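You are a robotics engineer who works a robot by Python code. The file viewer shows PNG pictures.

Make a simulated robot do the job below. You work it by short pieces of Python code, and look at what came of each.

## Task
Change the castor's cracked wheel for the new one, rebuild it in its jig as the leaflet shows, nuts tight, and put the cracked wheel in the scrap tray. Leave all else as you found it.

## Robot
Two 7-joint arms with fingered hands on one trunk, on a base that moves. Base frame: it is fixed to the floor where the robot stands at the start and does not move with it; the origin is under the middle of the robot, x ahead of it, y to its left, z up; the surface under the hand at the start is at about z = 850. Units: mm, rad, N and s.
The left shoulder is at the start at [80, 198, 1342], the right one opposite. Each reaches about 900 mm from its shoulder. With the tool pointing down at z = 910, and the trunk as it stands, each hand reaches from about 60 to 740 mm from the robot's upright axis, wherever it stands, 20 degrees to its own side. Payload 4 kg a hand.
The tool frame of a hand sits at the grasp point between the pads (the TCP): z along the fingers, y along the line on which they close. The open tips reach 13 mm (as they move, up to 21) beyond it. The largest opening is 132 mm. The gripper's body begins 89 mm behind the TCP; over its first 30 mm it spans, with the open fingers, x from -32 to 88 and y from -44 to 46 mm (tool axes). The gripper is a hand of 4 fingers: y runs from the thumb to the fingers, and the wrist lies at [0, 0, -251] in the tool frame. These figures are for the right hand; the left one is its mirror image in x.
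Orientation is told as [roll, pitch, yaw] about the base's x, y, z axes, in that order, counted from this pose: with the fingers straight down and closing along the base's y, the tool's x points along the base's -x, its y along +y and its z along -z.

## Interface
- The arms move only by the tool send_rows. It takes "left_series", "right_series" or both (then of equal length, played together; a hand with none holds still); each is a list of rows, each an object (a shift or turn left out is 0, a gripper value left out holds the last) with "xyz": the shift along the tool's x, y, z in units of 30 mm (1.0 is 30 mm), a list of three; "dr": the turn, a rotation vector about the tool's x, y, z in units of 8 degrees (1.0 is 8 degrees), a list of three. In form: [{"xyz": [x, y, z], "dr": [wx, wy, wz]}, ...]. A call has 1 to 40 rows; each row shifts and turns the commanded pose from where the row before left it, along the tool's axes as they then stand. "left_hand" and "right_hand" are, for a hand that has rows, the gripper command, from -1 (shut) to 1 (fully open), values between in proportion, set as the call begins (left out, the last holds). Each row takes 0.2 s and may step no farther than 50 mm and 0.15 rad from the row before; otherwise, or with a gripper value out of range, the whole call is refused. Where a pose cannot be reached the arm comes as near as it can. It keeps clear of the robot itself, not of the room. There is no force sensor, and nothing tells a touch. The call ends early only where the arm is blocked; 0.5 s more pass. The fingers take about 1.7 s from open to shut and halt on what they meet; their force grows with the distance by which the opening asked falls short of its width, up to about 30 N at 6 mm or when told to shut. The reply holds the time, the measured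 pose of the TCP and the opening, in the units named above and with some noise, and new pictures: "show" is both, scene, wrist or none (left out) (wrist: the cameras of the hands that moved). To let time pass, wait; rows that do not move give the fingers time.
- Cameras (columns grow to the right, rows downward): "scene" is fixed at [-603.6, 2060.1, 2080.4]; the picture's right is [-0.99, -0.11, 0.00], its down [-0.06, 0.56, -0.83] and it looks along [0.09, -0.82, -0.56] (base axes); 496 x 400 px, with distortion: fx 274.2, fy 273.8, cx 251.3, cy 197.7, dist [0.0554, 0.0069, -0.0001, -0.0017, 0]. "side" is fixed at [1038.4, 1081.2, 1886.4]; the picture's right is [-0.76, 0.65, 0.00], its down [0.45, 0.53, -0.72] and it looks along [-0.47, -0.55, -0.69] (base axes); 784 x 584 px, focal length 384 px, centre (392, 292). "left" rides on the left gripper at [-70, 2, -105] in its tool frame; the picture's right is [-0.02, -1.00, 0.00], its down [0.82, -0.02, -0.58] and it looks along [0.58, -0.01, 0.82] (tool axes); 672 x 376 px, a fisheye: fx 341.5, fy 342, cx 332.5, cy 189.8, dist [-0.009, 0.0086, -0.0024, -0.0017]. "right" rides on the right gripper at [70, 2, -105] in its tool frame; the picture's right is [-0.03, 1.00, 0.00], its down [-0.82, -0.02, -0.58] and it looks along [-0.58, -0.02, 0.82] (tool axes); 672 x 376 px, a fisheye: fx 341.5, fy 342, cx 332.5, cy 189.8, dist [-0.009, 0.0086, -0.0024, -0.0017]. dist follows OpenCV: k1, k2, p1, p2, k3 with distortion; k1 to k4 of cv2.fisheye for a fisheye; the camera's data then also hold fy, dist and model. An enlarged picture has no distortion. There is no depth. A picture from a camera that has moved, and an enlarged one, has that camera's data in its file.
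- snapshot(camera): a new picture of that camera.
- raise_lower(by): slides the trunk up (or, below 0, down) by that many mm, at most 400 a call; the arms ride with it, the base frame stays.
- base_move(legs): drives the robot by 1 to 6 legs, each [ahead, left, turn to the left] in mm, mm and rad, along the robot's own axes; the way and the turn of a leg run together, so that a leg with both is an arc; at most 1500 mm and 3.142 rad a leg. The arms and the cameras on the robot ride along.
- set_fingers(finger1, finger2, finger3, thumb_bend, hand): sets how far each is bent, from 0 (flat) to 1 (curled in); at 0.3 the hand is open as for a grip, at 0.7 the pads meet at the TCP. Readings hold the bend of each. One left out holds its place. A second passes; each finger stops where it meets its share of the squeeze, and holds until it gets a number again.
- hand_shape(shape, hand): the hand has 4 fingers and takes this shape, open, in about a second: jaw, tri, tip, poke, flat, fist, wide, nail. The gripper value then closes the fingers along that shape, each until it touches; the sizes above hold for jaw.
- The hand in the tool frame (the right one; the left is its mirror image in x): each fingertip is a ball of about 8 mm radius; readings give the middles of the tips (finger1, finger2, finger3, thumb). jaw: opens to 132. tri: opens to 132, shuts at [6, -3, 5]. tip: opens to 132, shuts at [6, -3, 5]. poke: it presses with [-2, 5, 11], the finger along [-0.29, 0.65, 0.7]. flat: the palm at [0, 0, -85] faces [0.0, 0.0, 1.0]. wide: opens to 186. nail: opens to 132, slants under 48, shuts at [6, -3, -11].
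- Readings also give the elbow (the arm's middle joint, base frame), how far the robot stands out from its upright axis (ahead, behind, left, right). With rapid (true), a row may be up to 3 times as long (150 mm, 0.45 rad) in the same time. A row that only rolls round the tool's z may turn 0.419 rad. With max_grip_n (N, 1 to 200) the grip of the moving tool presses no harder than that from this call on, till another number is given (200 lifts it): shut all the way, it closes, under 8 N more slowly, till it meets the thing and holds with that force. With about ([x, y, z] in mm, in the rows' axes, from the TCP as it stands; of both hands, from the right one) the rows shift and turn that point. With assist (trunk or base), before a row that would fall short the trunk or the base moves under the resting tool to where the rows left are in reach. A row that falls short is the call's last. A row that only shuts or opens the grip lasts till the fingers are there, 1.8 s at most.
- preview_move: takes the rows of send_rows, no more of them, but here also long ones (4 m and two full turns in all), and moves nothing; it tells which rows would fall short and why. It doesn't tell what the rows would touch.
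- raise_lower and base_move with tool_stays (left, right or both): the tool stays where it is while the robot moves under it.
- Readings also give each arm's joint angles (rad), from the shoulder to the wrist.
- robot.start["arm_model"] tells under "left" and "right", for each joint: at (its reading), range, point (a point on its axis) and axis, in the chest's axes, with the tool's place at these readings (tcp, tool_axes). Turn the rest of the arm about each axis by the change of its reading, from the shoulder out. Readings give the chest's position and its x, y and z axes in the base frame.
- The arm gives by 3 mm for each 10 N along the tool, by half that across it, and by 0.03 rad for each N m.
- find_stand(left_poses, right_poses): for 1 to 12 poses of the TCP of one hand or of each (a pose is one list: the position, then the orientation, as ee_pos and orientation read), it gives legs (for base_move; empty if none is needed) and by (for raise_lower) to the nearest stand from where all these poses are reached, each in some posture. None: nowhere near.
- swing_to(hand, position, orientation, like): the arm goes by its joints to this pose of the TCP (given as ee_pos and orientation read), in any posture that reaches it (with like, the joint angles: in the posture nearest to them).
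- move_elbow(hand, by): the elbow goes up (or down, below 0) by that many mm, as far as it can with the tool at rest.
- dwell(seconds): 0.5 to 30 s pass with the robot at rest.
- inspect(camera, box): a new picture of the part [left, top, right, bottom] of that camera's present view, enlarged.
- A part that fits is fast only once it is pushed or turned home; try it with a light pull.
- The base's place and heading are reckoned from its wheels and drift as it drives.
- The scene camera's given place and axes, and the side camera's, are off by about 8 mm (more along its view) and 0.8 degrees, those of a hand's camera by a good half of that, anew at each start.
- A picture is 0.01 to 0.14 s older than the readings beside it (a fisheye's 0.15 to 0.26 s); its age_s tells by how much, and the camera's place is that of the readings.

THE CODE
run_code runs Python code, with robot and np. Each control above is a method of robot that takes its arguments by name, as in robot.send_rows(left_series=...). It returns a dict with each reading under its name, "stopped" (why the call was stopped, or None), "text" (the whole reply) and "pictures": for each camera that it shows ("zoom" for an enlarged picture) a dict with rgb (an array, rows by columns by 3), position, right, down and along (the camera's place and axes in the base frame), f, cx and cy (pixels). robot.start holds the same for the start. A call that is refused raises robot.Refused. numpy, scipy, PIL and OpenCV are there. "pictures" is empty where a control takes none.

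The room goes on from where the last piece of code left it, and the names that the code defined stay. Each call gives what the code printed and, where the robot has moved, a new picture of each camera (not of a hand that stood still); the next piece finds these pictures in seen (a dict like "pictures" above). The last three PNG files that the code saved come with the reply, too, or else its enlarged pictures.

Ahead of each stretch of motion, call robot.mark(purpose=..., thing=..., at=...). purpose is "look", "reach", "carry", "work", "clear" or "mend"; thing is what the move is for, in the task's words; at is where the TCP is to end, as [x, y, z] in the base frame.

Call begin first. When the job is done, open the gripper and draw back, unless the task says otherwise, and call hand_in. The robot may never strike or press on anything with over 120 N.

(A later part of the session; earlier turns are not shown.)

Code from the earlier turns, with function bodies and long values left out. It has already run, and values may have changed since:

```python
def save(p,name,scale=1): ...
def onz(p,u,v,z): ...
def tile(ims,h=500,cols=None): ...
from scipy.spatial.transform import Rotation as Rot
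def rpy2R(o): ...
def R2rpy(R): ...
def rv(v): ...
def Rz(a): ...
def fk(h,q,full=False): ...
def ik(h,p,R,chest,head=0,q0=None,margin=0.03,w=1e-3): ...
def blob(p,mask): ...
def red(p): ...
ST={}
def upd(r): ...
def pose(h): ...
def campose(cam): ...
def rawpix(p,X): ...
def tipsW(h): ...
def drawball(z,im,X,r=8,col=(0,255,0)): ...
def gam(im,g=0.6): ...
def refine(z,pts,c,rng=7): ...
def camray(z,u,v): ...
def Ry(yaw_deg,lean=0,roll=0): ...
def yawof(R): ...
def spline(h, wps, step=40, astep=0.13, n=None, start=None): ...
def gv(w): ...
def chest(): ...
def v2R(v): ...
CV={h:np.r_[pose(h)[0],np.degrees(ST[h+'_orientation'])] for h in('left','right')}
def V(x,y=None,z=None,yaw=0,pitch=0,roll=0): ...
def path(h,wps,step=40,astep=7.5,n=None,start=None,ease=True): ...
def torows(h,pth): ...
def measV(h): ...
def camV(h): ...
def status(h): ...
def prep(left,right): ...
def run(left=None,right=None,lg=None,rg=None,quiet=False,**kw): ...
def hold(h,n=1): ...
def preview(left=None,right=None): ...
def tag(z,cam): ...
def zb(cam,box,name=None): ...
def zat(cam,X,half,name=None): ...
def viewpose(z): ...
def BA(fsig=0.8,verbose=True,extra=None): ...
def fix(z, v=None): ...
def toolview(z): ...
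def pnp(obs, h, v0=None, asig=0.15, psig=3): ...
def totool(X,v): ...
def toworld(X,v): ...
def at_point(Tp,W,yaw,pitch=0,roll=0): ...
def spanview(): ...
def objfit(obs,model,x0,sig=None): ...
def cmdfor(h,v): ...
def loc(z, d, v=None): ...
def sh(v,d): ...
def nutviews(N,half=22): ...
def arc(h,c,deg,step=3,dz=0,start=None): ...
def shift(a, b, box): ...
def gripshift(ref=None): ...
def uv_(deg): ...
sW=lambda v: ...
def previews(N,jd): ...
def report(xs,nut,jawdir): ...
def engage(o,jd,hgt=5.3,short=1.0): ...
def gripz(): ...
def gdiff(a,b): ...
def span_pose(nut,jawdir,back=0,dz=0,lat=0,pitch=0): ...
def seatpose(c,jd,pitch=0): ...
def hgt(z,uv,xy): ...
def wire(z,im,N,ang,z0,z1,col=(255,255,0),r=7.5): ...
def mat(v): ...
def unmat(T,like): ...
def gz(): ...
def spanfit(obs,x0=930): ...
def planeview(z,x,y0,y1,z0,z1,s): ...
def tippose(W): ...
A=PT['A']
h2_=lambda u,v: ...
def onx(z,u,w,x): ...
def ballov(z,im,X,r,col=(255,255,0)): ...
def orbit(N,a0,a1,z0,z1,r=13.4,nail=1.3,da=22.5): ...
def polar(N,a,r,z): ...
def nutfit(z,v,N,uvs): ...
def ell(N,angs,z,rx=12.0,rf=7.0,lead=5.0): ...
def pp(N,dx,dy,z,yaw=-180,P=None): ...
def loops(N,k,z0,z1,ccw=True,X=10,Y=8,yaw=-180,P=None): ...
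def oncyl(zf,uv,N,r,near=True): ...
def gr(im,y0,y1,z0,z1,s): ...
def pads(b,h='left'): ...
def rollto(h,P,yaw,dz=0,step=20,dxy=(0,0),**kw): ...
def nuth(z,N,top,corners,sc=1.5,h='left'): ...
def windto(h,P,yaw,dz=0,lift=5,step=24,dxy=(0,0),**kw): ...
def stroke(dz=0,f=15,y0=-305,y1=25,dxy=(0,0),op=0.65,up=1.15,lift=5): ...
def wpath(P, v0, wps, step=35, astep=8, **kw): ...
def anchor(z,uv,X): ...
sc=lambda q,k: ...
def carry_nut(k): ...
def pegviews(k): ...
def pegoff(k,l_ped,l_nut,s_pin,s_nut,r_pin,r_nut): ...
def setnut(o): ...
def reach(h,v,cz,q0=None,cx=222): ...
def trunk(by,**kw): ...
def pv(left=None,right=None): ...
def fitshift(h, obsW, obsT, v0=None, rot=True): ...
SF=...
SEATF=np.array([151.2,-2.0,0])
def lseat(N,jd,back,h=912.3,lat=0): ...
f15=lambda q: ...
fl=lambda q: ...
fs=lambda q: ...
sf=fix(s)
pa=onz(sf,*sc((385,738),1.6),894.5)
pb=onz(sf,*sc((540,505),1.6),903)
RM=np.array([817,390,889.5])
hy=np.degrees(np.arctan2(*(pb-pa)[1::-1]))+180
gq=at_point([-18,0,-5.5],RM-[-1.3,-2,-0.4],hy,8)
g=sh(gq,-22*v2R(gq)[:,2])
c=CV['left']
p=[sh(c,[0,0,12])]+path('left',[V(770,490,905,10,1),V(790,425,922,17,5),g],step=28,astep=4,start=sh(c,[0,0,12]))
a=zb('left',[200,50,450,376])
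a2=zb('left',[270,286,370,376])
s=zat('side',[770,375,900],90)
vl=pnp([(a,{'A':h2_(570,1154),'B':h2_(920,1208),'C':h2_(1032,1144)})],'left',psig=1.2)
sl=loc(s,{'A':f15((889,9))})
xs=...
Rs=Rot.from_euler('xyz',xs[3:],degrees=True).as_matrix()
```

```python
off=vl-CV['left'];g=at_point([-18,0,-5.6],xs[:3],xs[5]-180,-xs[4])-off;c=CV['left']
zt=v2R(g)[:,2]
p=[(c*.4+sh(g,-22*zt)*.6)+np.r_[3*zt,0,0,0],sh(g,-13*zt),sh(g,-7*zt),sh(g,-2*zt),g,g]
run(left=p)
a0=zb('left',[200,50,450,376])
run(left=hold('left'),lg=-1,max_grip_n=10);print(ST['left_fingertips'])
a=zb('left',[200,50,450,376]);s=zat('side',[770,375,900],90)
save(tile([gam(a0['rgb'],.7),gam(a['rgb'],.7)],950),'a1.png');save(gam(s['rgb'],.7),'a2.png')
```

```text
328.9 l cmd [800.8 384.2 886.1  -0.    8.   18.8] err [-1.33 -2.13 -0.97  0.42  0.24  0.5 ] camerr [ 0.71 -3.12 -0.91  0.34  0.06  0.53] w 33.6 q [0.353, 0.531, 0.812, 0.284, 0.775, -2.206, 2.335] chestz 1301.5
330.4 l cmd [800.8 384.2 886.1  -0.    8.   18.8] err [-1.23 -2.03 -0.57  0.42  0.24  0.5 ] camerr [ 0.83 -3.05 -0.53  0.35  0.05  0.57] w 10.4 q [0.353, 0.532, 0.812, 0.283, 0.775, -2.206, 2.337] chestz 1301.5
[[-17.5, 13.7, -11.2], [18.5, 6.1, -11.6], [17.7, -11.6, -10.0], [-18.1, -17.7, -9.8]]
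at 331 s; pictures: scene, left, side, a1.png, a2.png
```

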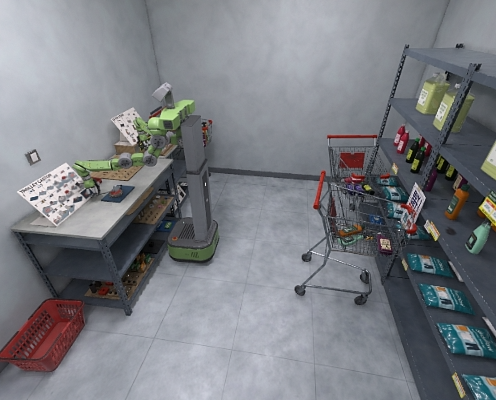

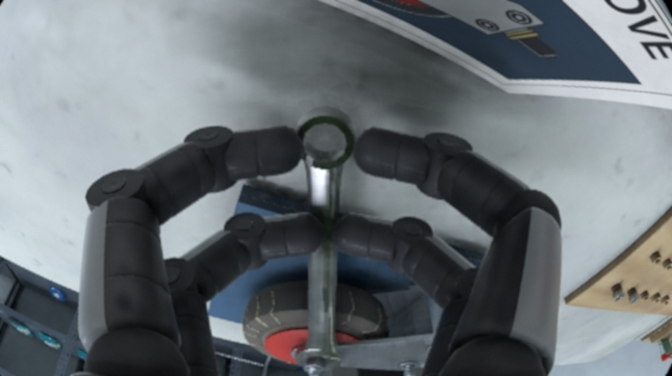

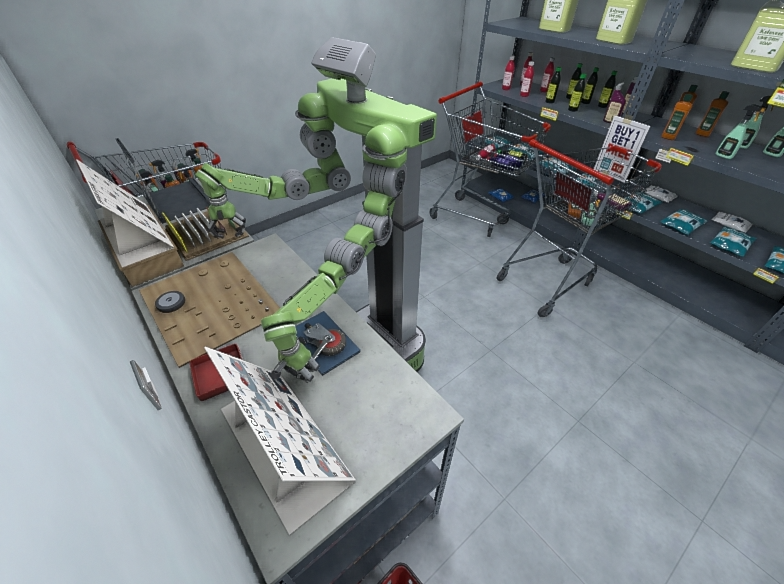

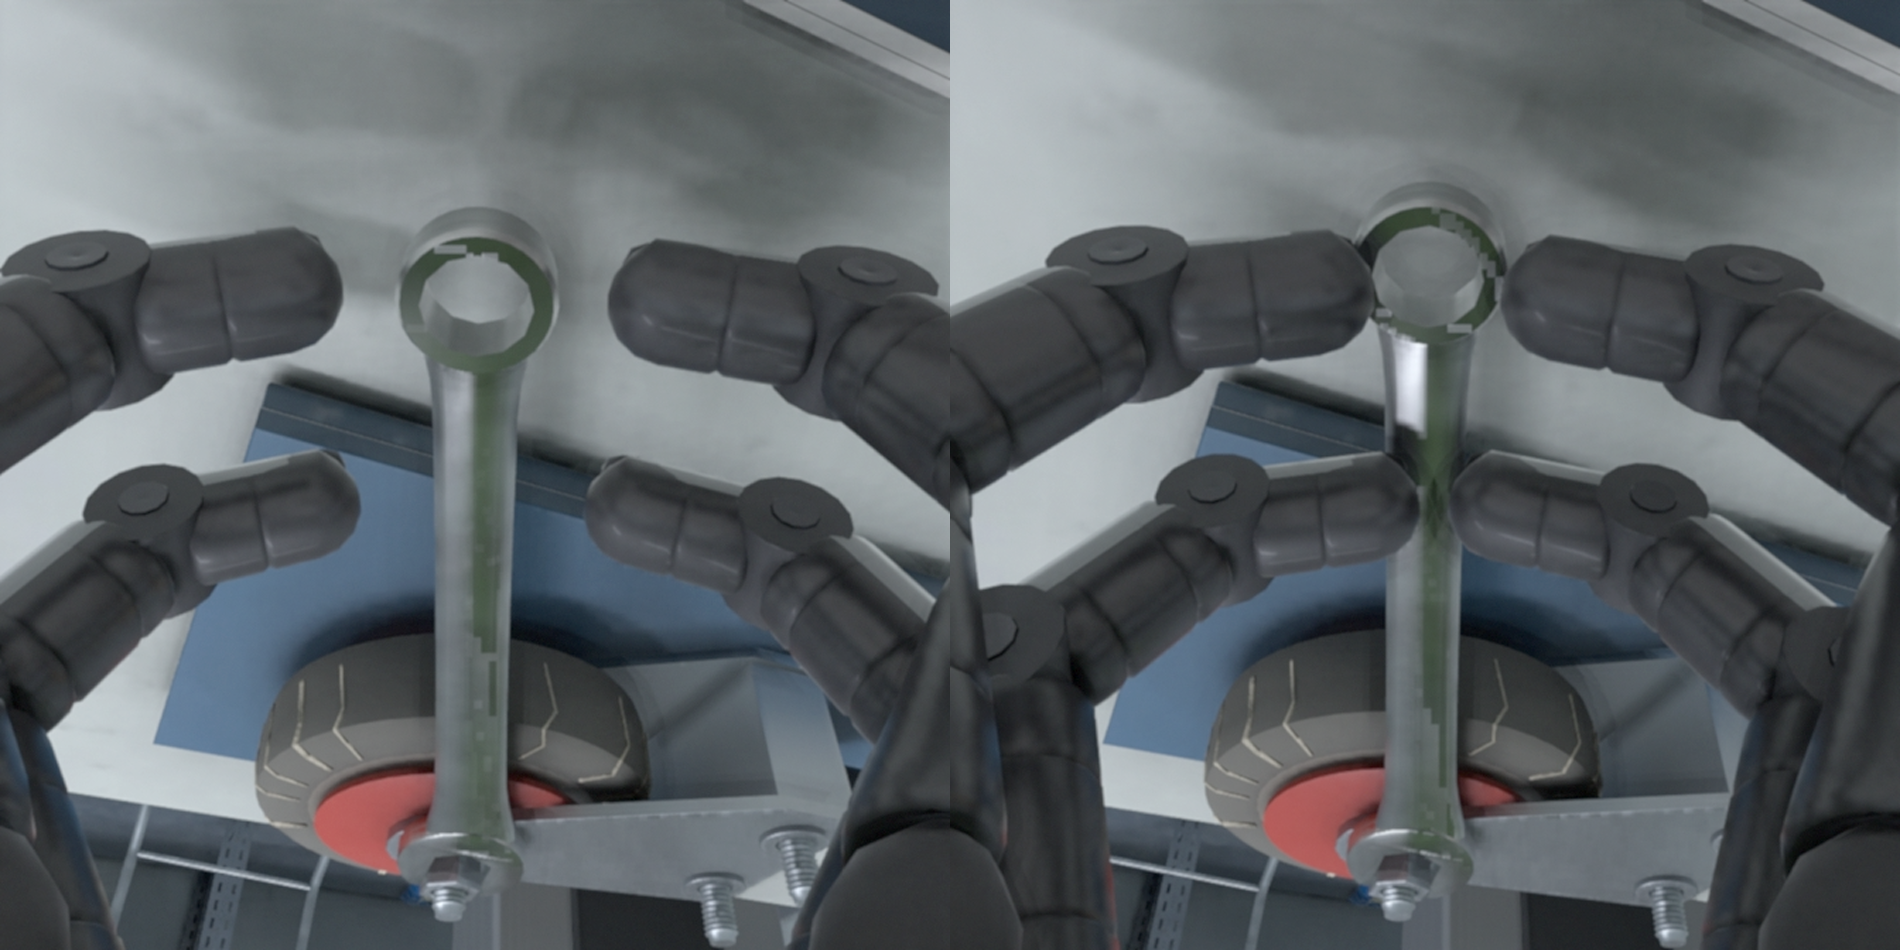

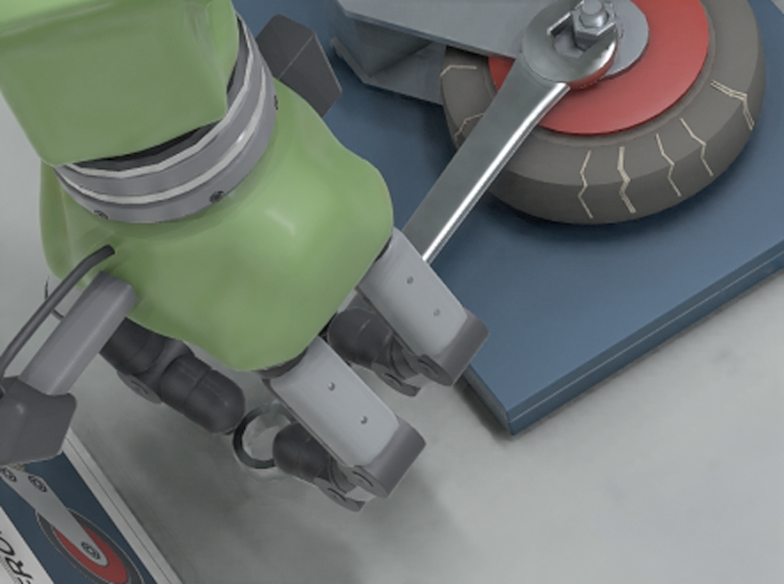

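```python
a2=zb('left',[270,286,370,376]);a3=zb('left',[265,100,385,270]);s2=zat('side',[810,385,890],40)
save(gam(a3['rgb'],.6),'a1.png',1.6);save(gam(s2['rgb'],.6),'a2.png',1.3);save(gam(a2['rgb'],.7),'a3.png')
```

```text
at 331 s; pictures: a1.png, a2.png, a3.png
```

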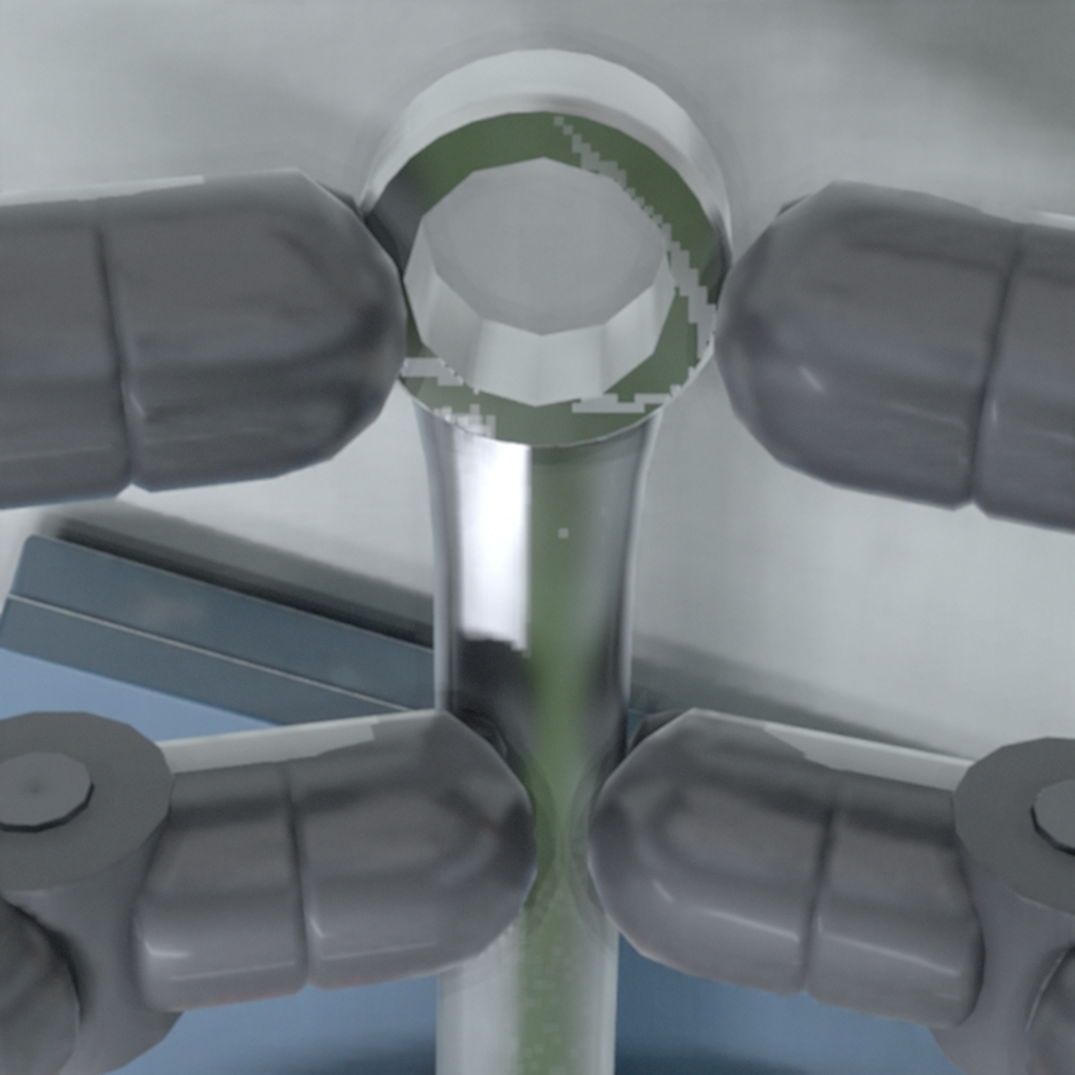

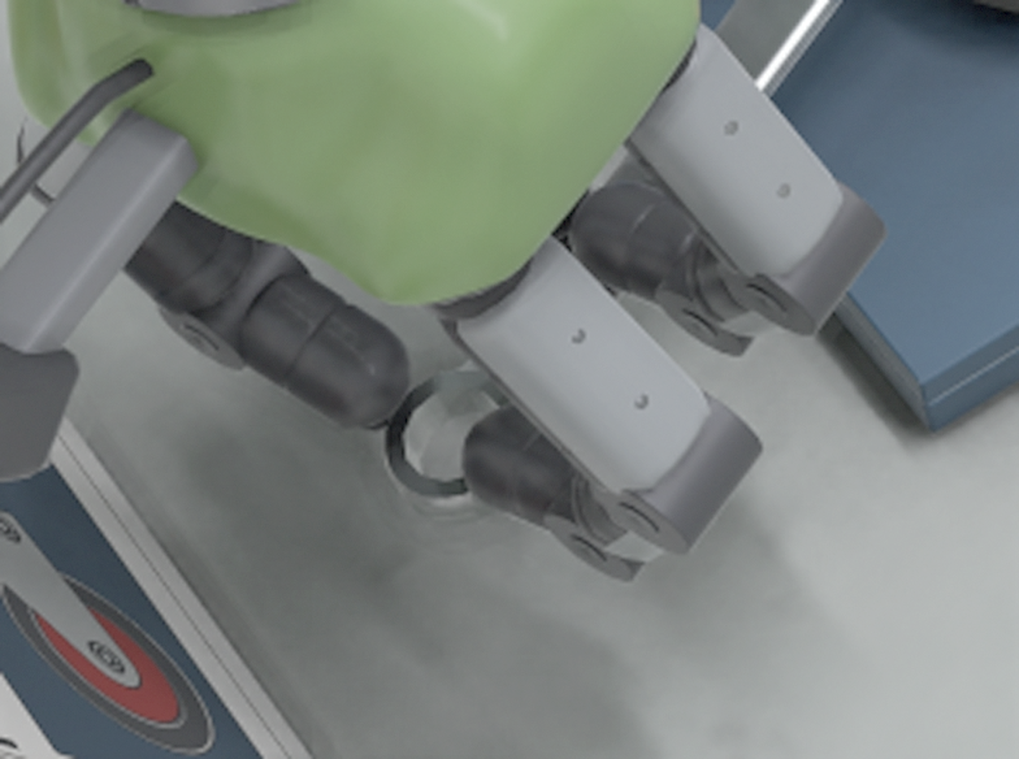

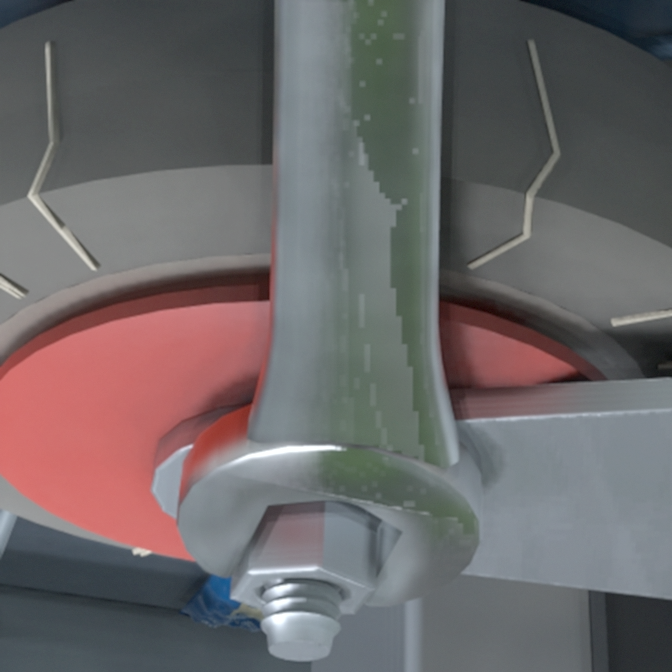

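```python
G5=np.array([0,0,5.]);DL=np.array([-1.5,-2.8,-0.4])
HM=np.array([815.3,386.6,885.0])+18*np.r_[uv_(199.1)[:2]*np.cos(np.radians(9)),np.sin(np.radians(9))]
c=CV['left'];up=[sh(c,-d_*v2R(c)[:,2]) for d_ in(5,16,28)]
def gp(side,dz,roll): return at_point(G5,HM+side*uv_(109.1)+[0,0,dz]-DL,18.8,9,roll)
rollin=[gp(s_,z_,r_) for s_,z_,r_ in((3,23,-4),(8,22,-11),(13,21,-19),(18,19,-27),(23,17,-35),(27,14,-43),(31,11,-51),(34,8,-58),(35,6,-62))]
ins=[gp(s_,z_,-62) for s_,z_ in((25,2),(12,0),(0,0))]
pv(up+rollin+ins+[gp(0,30,-62),gp(40,40,-30),gp(100,20,0),gp(110,-20,28)])
for cz in(1270,1300,1330): print(reach('left',ins[-1],cz))
```

```text
left hand would fall short: row 11, 12, 13, 14, 15, 16 (row 11: the arm is stretched; short by 5.0 mm and 0.14 rad; another posture of the arm reaches the last pose; with assist the robot looks for a place from which the rows are in reach)
(np.float64(8.6), array([ 0.74,  1.16, -0.21,  0.33,  1.78, -2.3 ,  2.08]))
(np.float64(18.3), array([ 0.74,  1.12, -0.21,  0.33,  1.72, -2.23,  2.  ]))
(np.float64(28.7), array([ 0.74,  1.08, -0.21,  0.33,  1.67, -2.15,  1.92]))
at 331 s; pictures: scene, side
```

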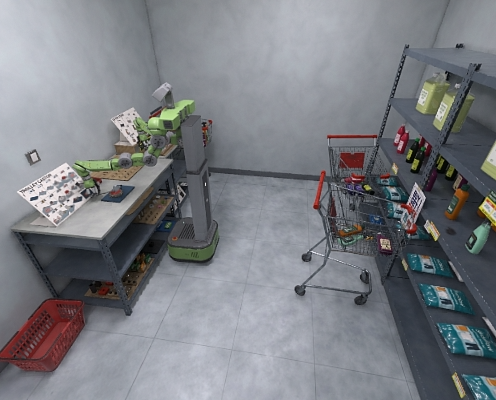

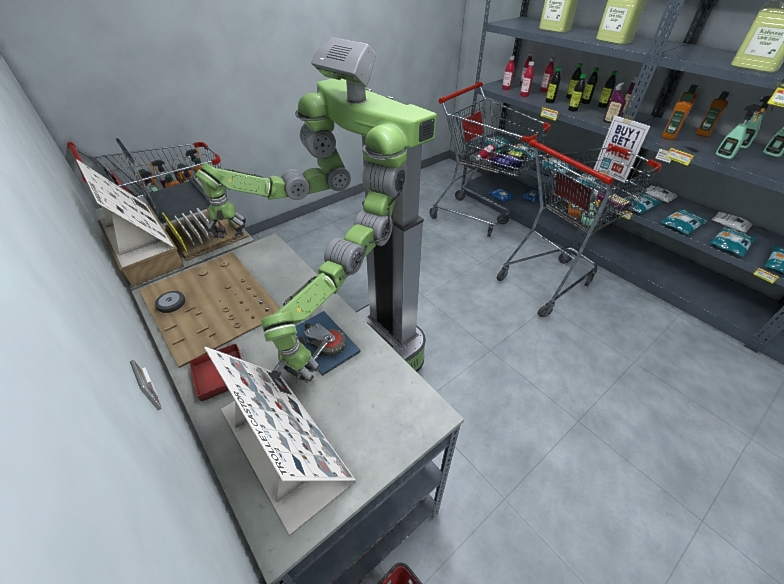

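```python
seq=[up[-1]]+rollin[1::2]+ins+[gp(0,30,-62),gp(40,40,-30),gp(100,20,0),gp(110,-20,28)]
for cz in(1245,1215):
    q=np.array(ST['left_joint angles']);print(cz)
    for v_ in seq:
        q,e=ik('left',v_[:3],v2R(v_),np.array([222,2,cz]),q0=q);print('  ',v_.round(0),round(e,1),q.round(2))
```

```text
1245
   [805. 385. 914.  -0.   8.  19.] 0.0 [ 0.35  0.64  0.95  0.13  0.89 -2.38  2.44]
   [798. 392. 915. -11.   9.  19.] 0.0 [ 0.45  0.67  0.94  0.07  1.07 -2.37  2.39]
   [794. 403. 912. -27.   9.  19.] 0.0 [ 0.58  0.74  0.81  0.06  1.33 -2.37  2.32]
   [791. 413. 906. -43.   9.  19.] 0.0 [ 0.69  0.89  0.52  0.06  1.56 -2.36  2.22]
   [788. 420. 899. -58.   9.  19.] 3.9 [ 0.77  1.23 -0.21  0.33  1.79 -2.41  2.18]
   [791. 412. 893. -62.   9.  19.] 8.0 [ 0.78  1.2  -0.21  0.33  1.85 -2.4   2.17]
   [795. 399. 891. -62.   9.  19.] 4.6 [ 0.76  1.19 -0.21  0.33  1.84 -2.38  2.16]
   [799. 388. 891. -62.   9.  19.] 1.2 [ 0.74  1.19 -0.21  0.33  1.84 -2.36  2.16]
   [799. 388. 921. -62.   9.  19.] 0.0 [ 0.74  0.97  0.23  0.21  1.94 -2.47  2.31]
   [787. 424. 932. -30.   9.  19.] 0.0 [ 0.64  0.78  0.62  0.33  1.61 -2.66  2.57]
   [768. 478. 913.   0.   9.  19.] 0.0 [ 0.52  0.73  0.54  0.6   1.15 -2.74  2.55]
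   [765. 486. 873.  28.   9.  19.] 0.0 [ 0.33  0.65  0.36  0.8   0.44 -2.47  2.33]
1215
   [805. 385. 914.  -0.   8.  19.] 0.0 [ 0.35  0.68  1.01  0.06  0.93 -2.44  2.48]
   [798. 392. 915. -11.   9.  19.] 0.0 [ 0.45  0.7   0.98  0.06  1.15 -2.48  2.48]
   [794. 403. 912. -27.   9.  19.] 0.0 [ 0.58  0.75  0.85  0.06  1.41 -2.48  2.42]
   [791. 413. 906. -43.   9.  19.] 0.0 [ 0.69  0.87  0.61  0.06  1.65 -2.47  2.34]
   [788. 420. 899. -58.   9.  19.] 0.0 [ 0.77  1.12  0.1   0.16  1.85 -2.48  2.26]
   [791. 412. 893. -62.   9.  19.] 0.1 [ 0.78  1.24 -0.21  0.33  1.92 -2.48  2.26]
   [795. 399. 891. -62.   9.  19.] 0.0 [ 0.76  1.05 -0.    0.4   2.01 -2.55  2.41]
   [799. 388. 891. -62.   9.  19.] 0.0 [ 0.74  0.97  0.08  0.44  2.04 -2.57  2.47]
   [799. 388. 921. -62.   9.  19.] 0.0 [ 0.74  0.88  0.28  0.4   2.15 -2.67  2.62]
   [787. 424. 932. -30.   9.  19.] 0.0 [ 0.64  0.8   0.65  0.34  1.78 -2.83  2.75]
   [768. 478. 913.   0.   9.  19.] 0.0 [ 0.52  0.74  0.65  0.51  1.23 -2.83  2.63]
   [765. 486. 873.  28.   9.  19.] 0.0 [ 0.33  0.65  0.44  0.79  0.52 -2.59  2.39]
at 331 s; pictures: none, as the robot has not moved
```

```python
run(left=hold('left',1),lg=gv(30))
a=zb('left',[200,50,450,376]);a2=zb('left',[270,286,370,376]);s=zat('side',[770,375,900],90)
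save(gam(a['rgb'],.7),'a1.png',2);save(gam(s['rgb'],.7),'a2.png',1.5);save(gam(a2['rgb'],.7),'a3.png')
```

```text
332.1 l cmd [800.8 384.2 886.1  -0.    8.   18.8] err [-1.23 -2.03 -0.87  0.42  0.24  0.5 ] camerr [ 0.84 -3.02 -0.74  0.34  0.04  0.54] w 29.2 q [0.353, 0.532, 0.812, 0.284, 0.775, -2.206, 2.335] chestz 1301.5
at 332 s; pictures: scene, left, side, a1.png, a2.png, a3.png
```

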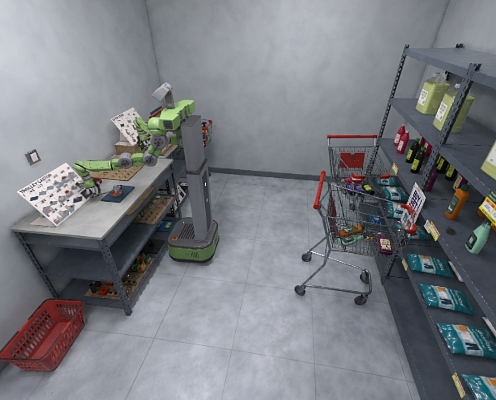

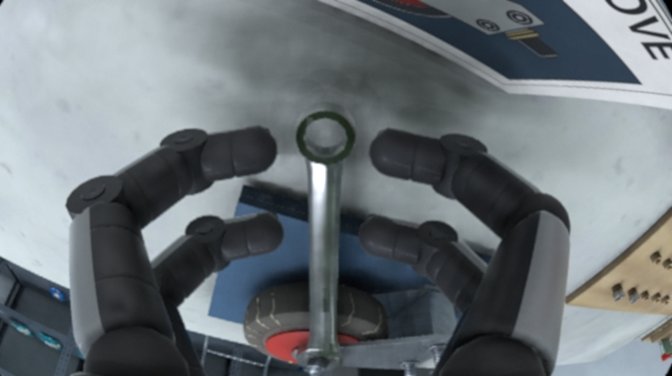

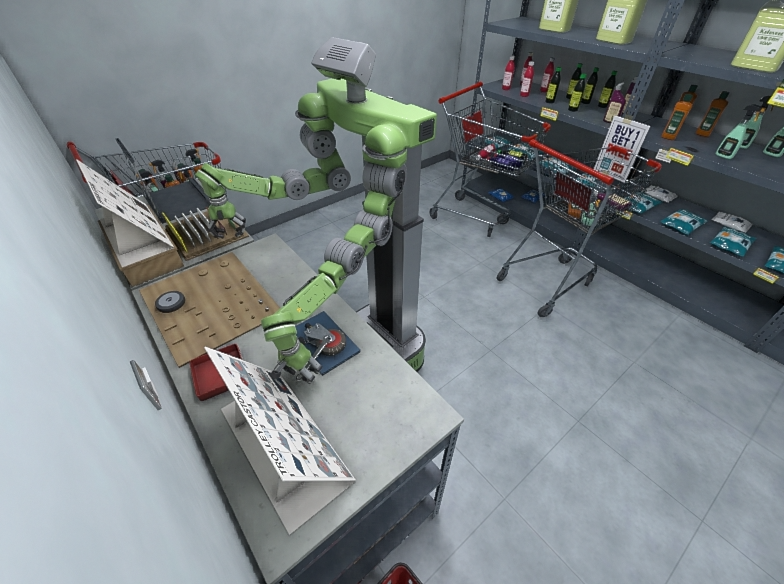

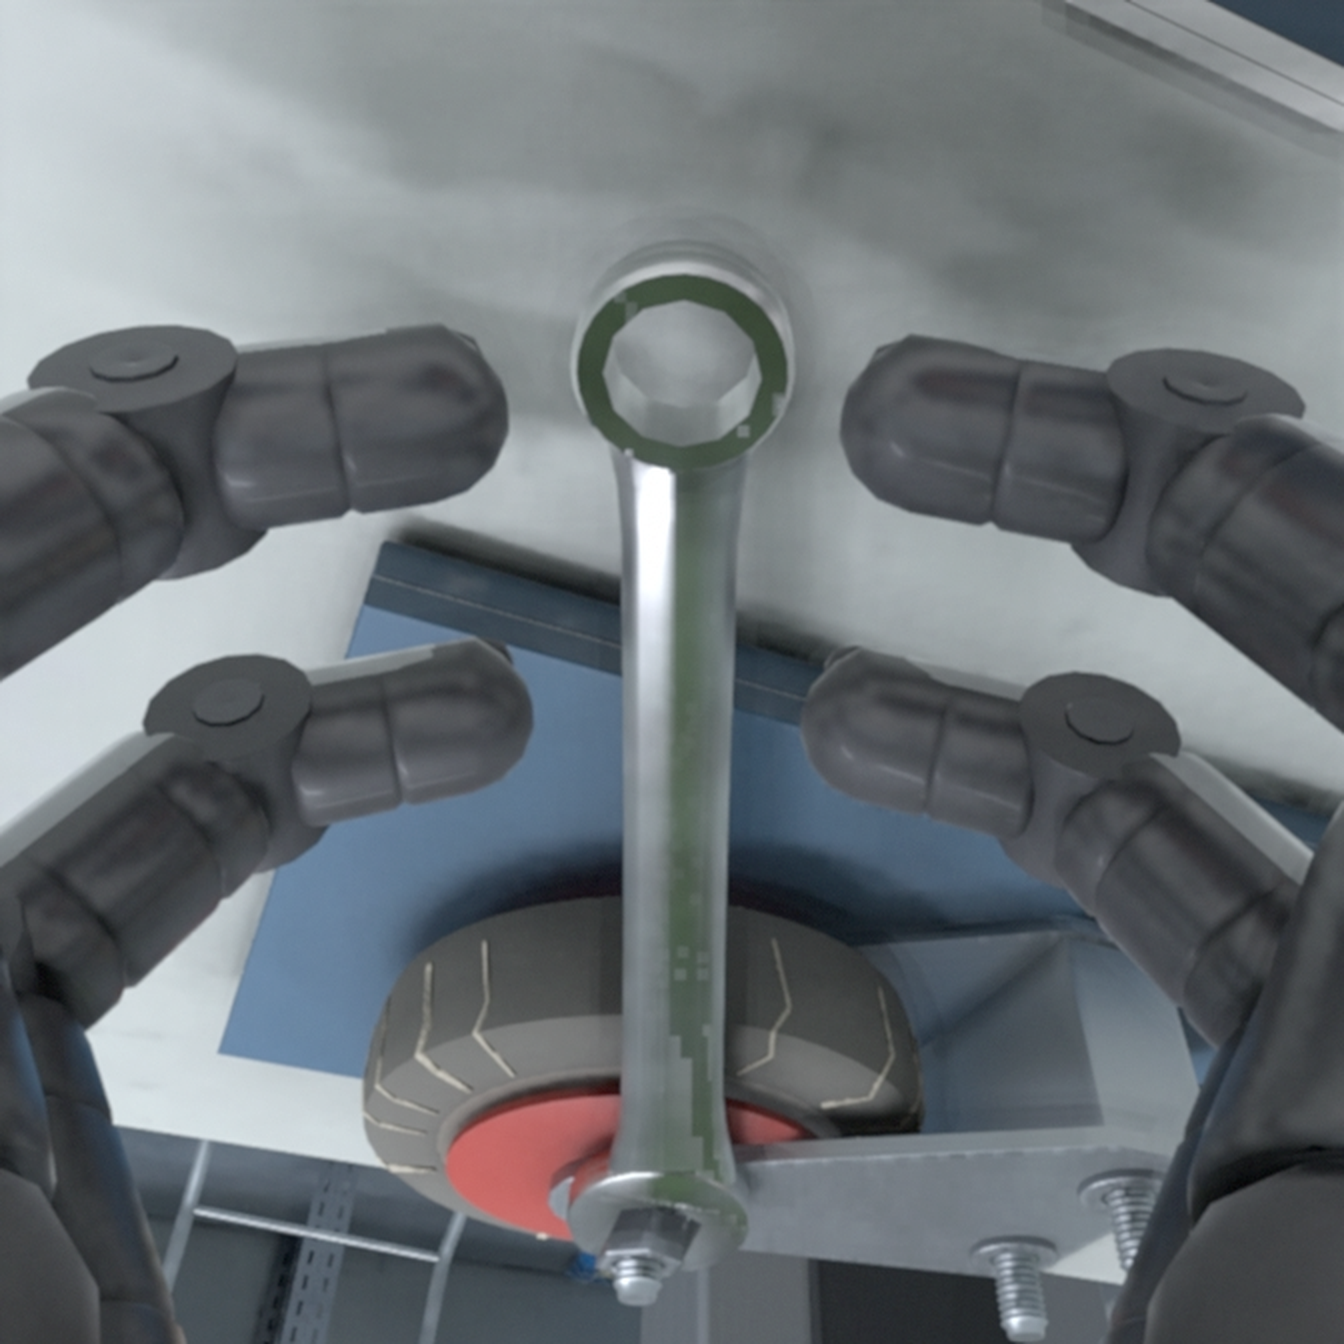

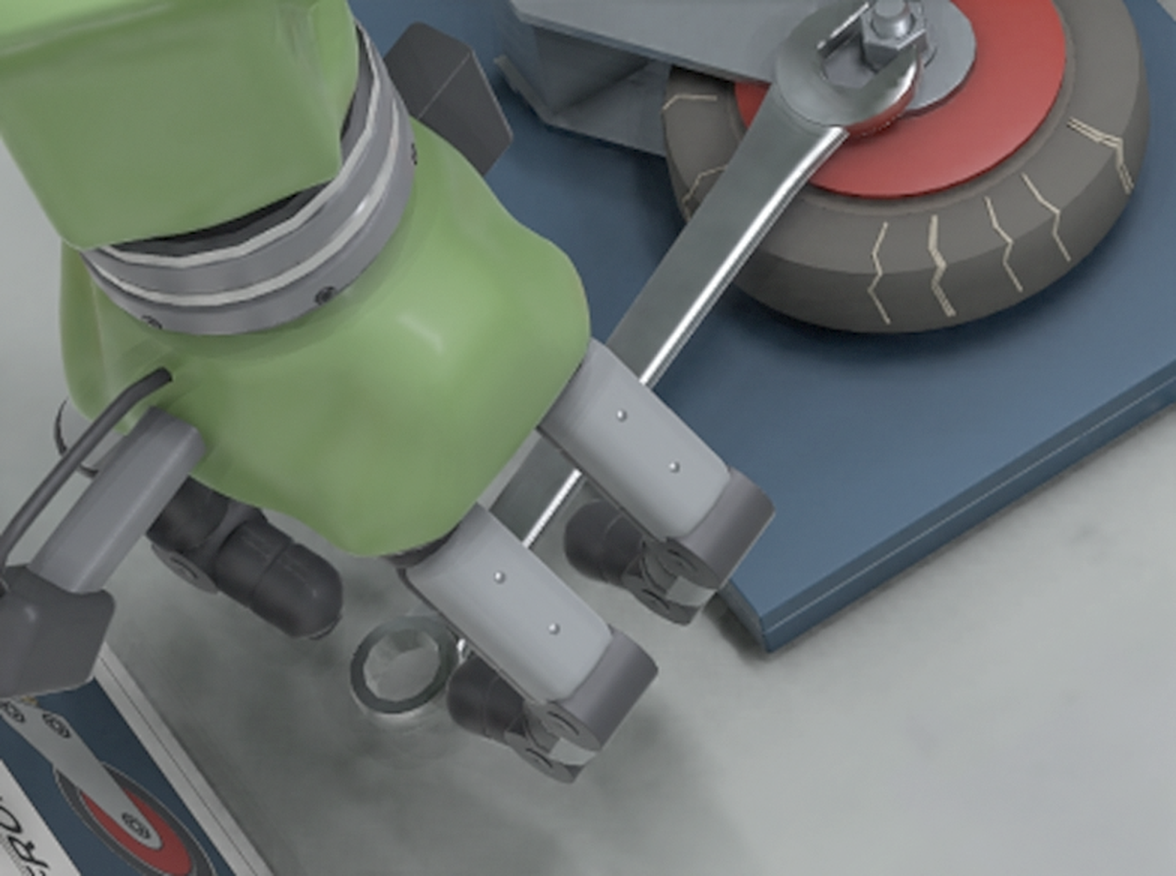

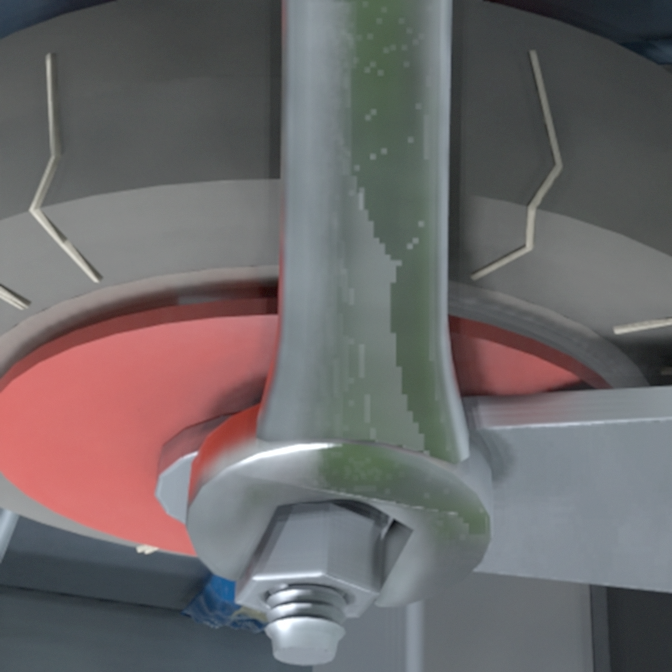

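```python
vl=pnp([(a,{'A':h2_(637,1293),'B':h2_(1026,1330)})],'left',psig=1.2)
sl=loc(s,{'A':f15((889,9))})
xs=objfit([(fix(a,vl),{'ring':h2_(683,372)}),(fix(a2,vl),{'cA':(410,529),'cB':(288,503)}),(sl,{'ring':f15((402,667)),'cA':f15((818,50))})],SF,np.r_[RM,0,-8,200])
Rs=Rot.from_euler('xyz',xs[3:],degrees=True).as_matrix()
for s_ in(0,36,151): print(s_,totool(xs[:3]+Rs@[s_,0,0],vl).round(2))
print('seat',(xs[:3]+Rs@SEATF-A).round(1))
off=vl-CV['left'];g=at_point([-18,0,-11.5],xs[:3]+Rs@[1,0,0],xs[5]-180,-xs[4]-14.5)-off
print(g,[totool(xs[:3]+Rs@[s_,0,0],g+off).round(1) for s_ in(0,37,151)]);pv(path('left',[g],astep=4))
```

```text
pnp [798.78 382.12 885.88   0.17   8.17  19.17] d [-2.05 -2.11 -0.18  0.19  0.16  0.42] res 0.195
 loc side [-0.1 -0.1  0.1] [ 0.01 -0.01  0.  ] res 0.0
obj [815.92 386.51 879.98   2.76 -11.71 199.28] res 1.8
0 [-18.29  -1.5    3.33]
36 [17.65 -1.56  1.11]
151 [132.43  -1.75  -5.98]
seat [ 9.   0.  -9.5]
[800.60027838 382.53674937 868.00436165  -0.18889916  -2.95261023  18.86099326] [array([-19. ,   0. , -11.2]), array([ 16.9,   0. , -20.5]), array([127.2,   0. , -49.1])]
every row is in reach
at 332 s; pictures: scene, side
```

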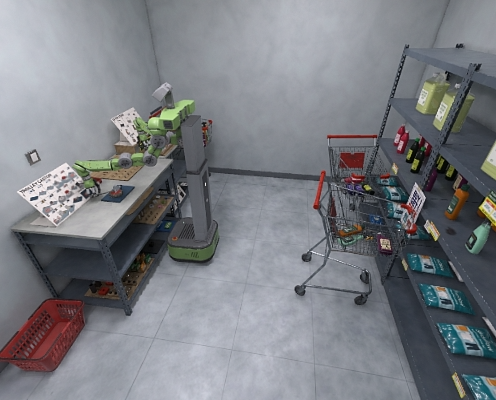

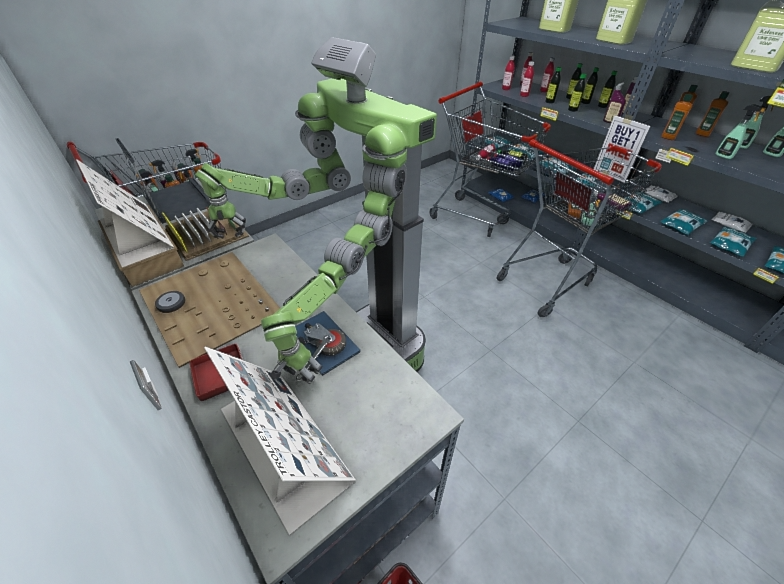

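```python
run(left=path('left',[g],step=7,astep=4.2,ease=False)+[g])
a0=zb('left',[200,50,450,376])
run(left=hold('left'),lg=-1,max_grip_n=12);print(ST['left_fingertips'])
a=zb('left',[200,50,450,376]);s=zat('side',[770,375,900],90)
save(tile([gam(a0['rgb'],.7),gam(a['rgb'],.7)],950),'a1.png');save(gam(s['rgb'],.7),'a2.png',1.4)
```

```text
333.0 l cmd [800.6 382.5 868.   -0.2  -3.   18.9] err [-0.9  -2.94 -0.3   0.13  0.15  0.5 ] camerr [-0.   -2.22 -1.11  0.12  0.06  0.36] w 29.7 q [0.354, 0.234, 0.976, 0.49, 0.675, -2.023, 2.229] chestz 1306.0
334.3 l cmd [800.6 382.5 868.   -0.2  -3.   18.9] err [-0.8  -2.94 -0.6   0.13  0.26  0.5 ] camerr [ 0.1  -2.08 -1.38  0.13  0.16  0.38] w 11.2 q [0.354, 0.236, 0.974, 0.489, 0.675, -2.023, 2.231] chestz 1306.0
[[-18.3, 16.8, -10.3], [18.1, 7.0, -11.0], [17.8, -7.2, -11.6], [-17.8, -17.9, -10.7]]
at 334 s; pictures: scene, left, side, a1.png, a2.png
```

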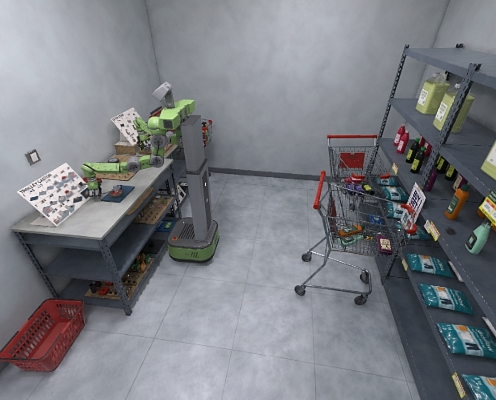

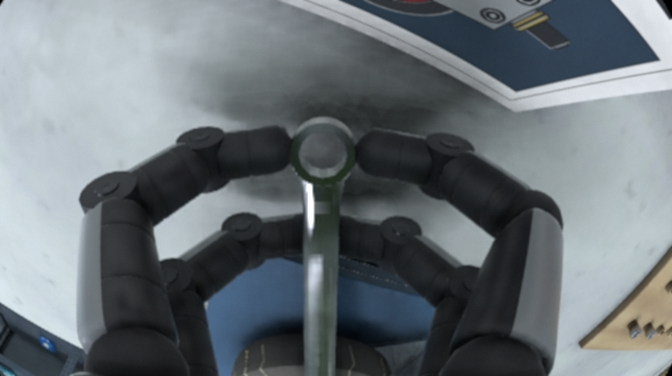

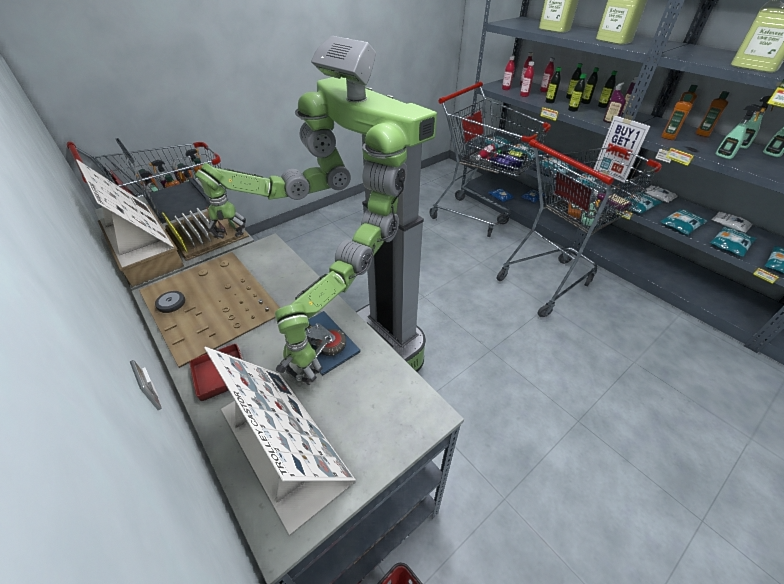

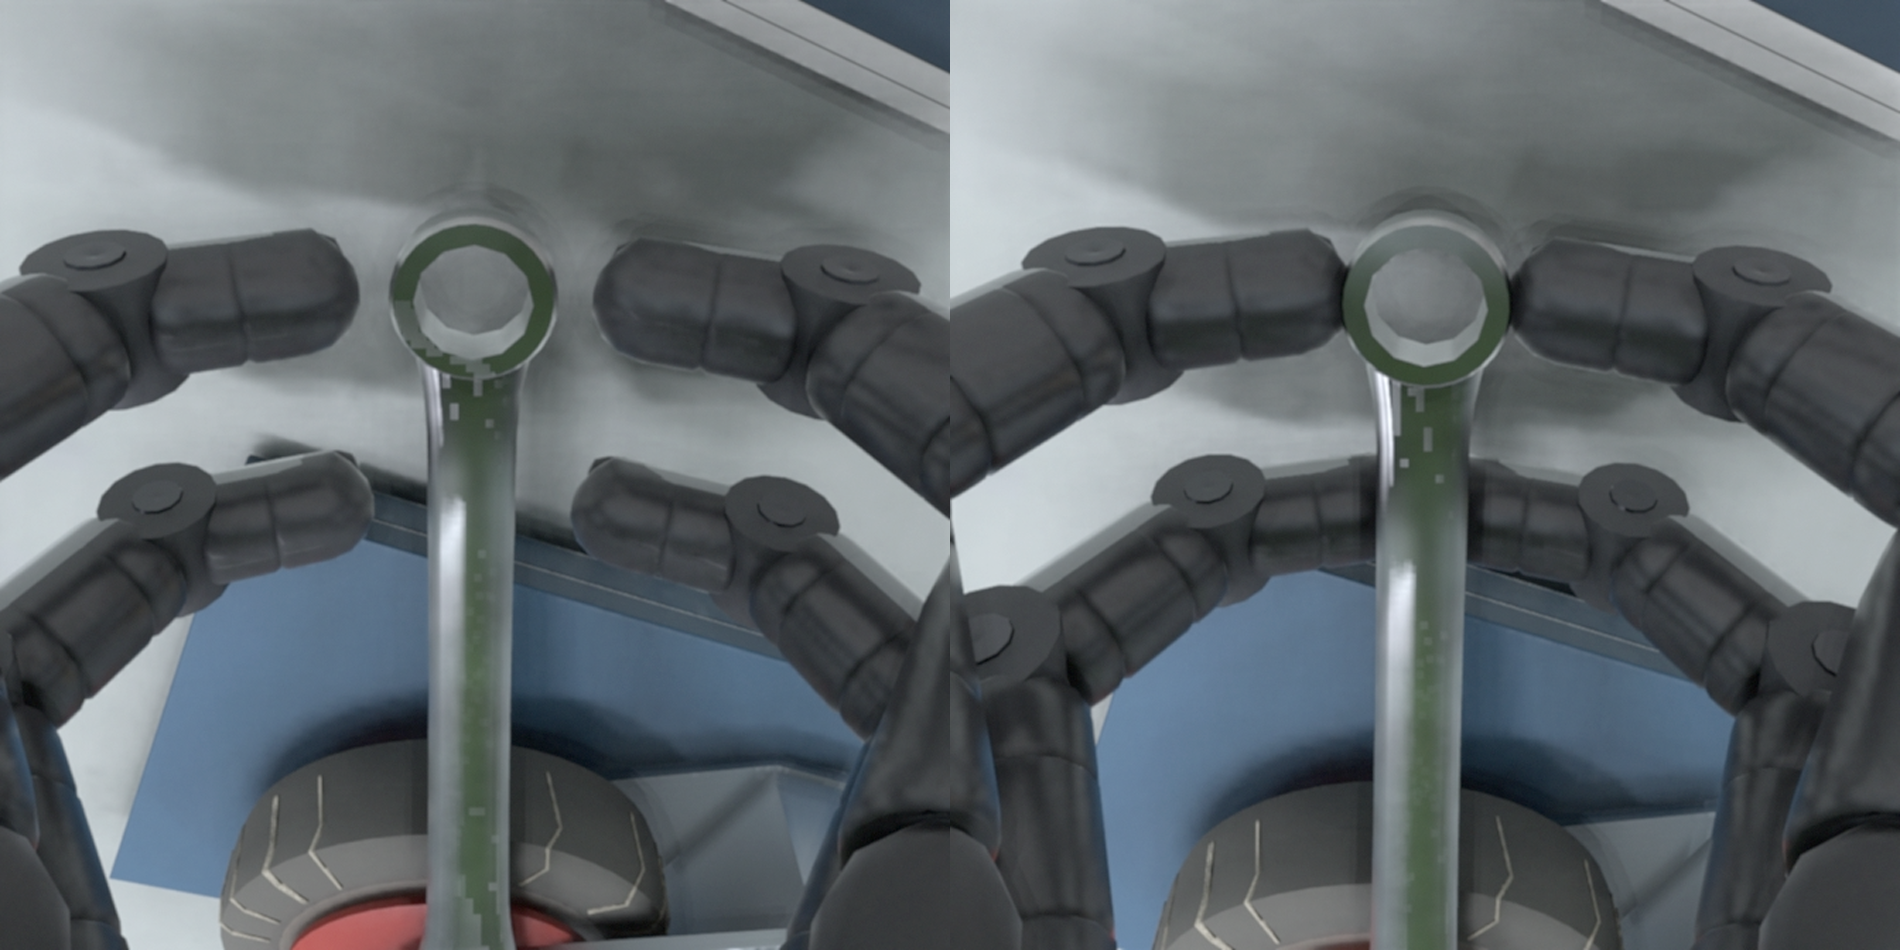

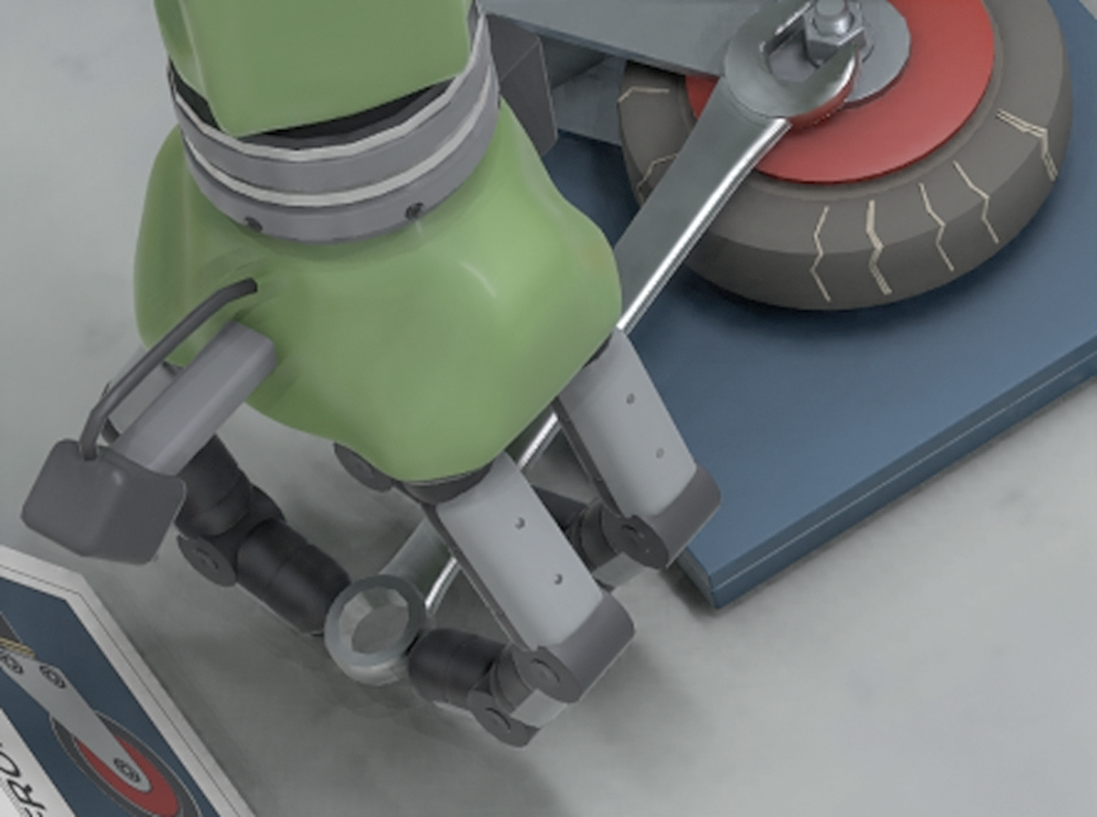

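```python
c=CV['left'];u5=uv_(5)
robot.mark(purpose='mend',thing='spanner',at=list(c[:3]+12*u5+[0,0,22]))
run(left=[sh(c,2*u5+[0,0,1]),sh(c,6*u5+[0,0,3]),sh(c,10*u5+[0,0,8]),sh(c,12*u5+[0,0,16]),sh(c,12*u5+[0,0,22])]);print(ST['left_fingertips'])
a1=zb('left',[200,50,450,376]);s=zat('side',[760,370,910],100)
save(tile([gam(a['rgb'],.7),gam(a1['rgb'],.7)],950),'a1.png');save(gam(s['rgb'],.7),'a2.png',1.4)
```

```text
335.9 l cmd [812.6 383.6 890.   -0.2  -3.   18.9] err [-2.15 -0.58  0.1   0.13  0.15  0.5 ] camerr [-0.73 -1.9  -2.    0.24  0.07  0.4 ] w 6.0 q [0.349, 0.29, 0.986, 0.449, 0.695, -2.061, 2.255] chestz 1306.0
[[-18.6, 14.8, -11.5], [17.9, 5.0, -9.8], [17.5, -5.9, -10.5], [-17.8, -15.2, -10.9]]
at 336 s; pictures: scene, left, side, a1.png, a2.png
```

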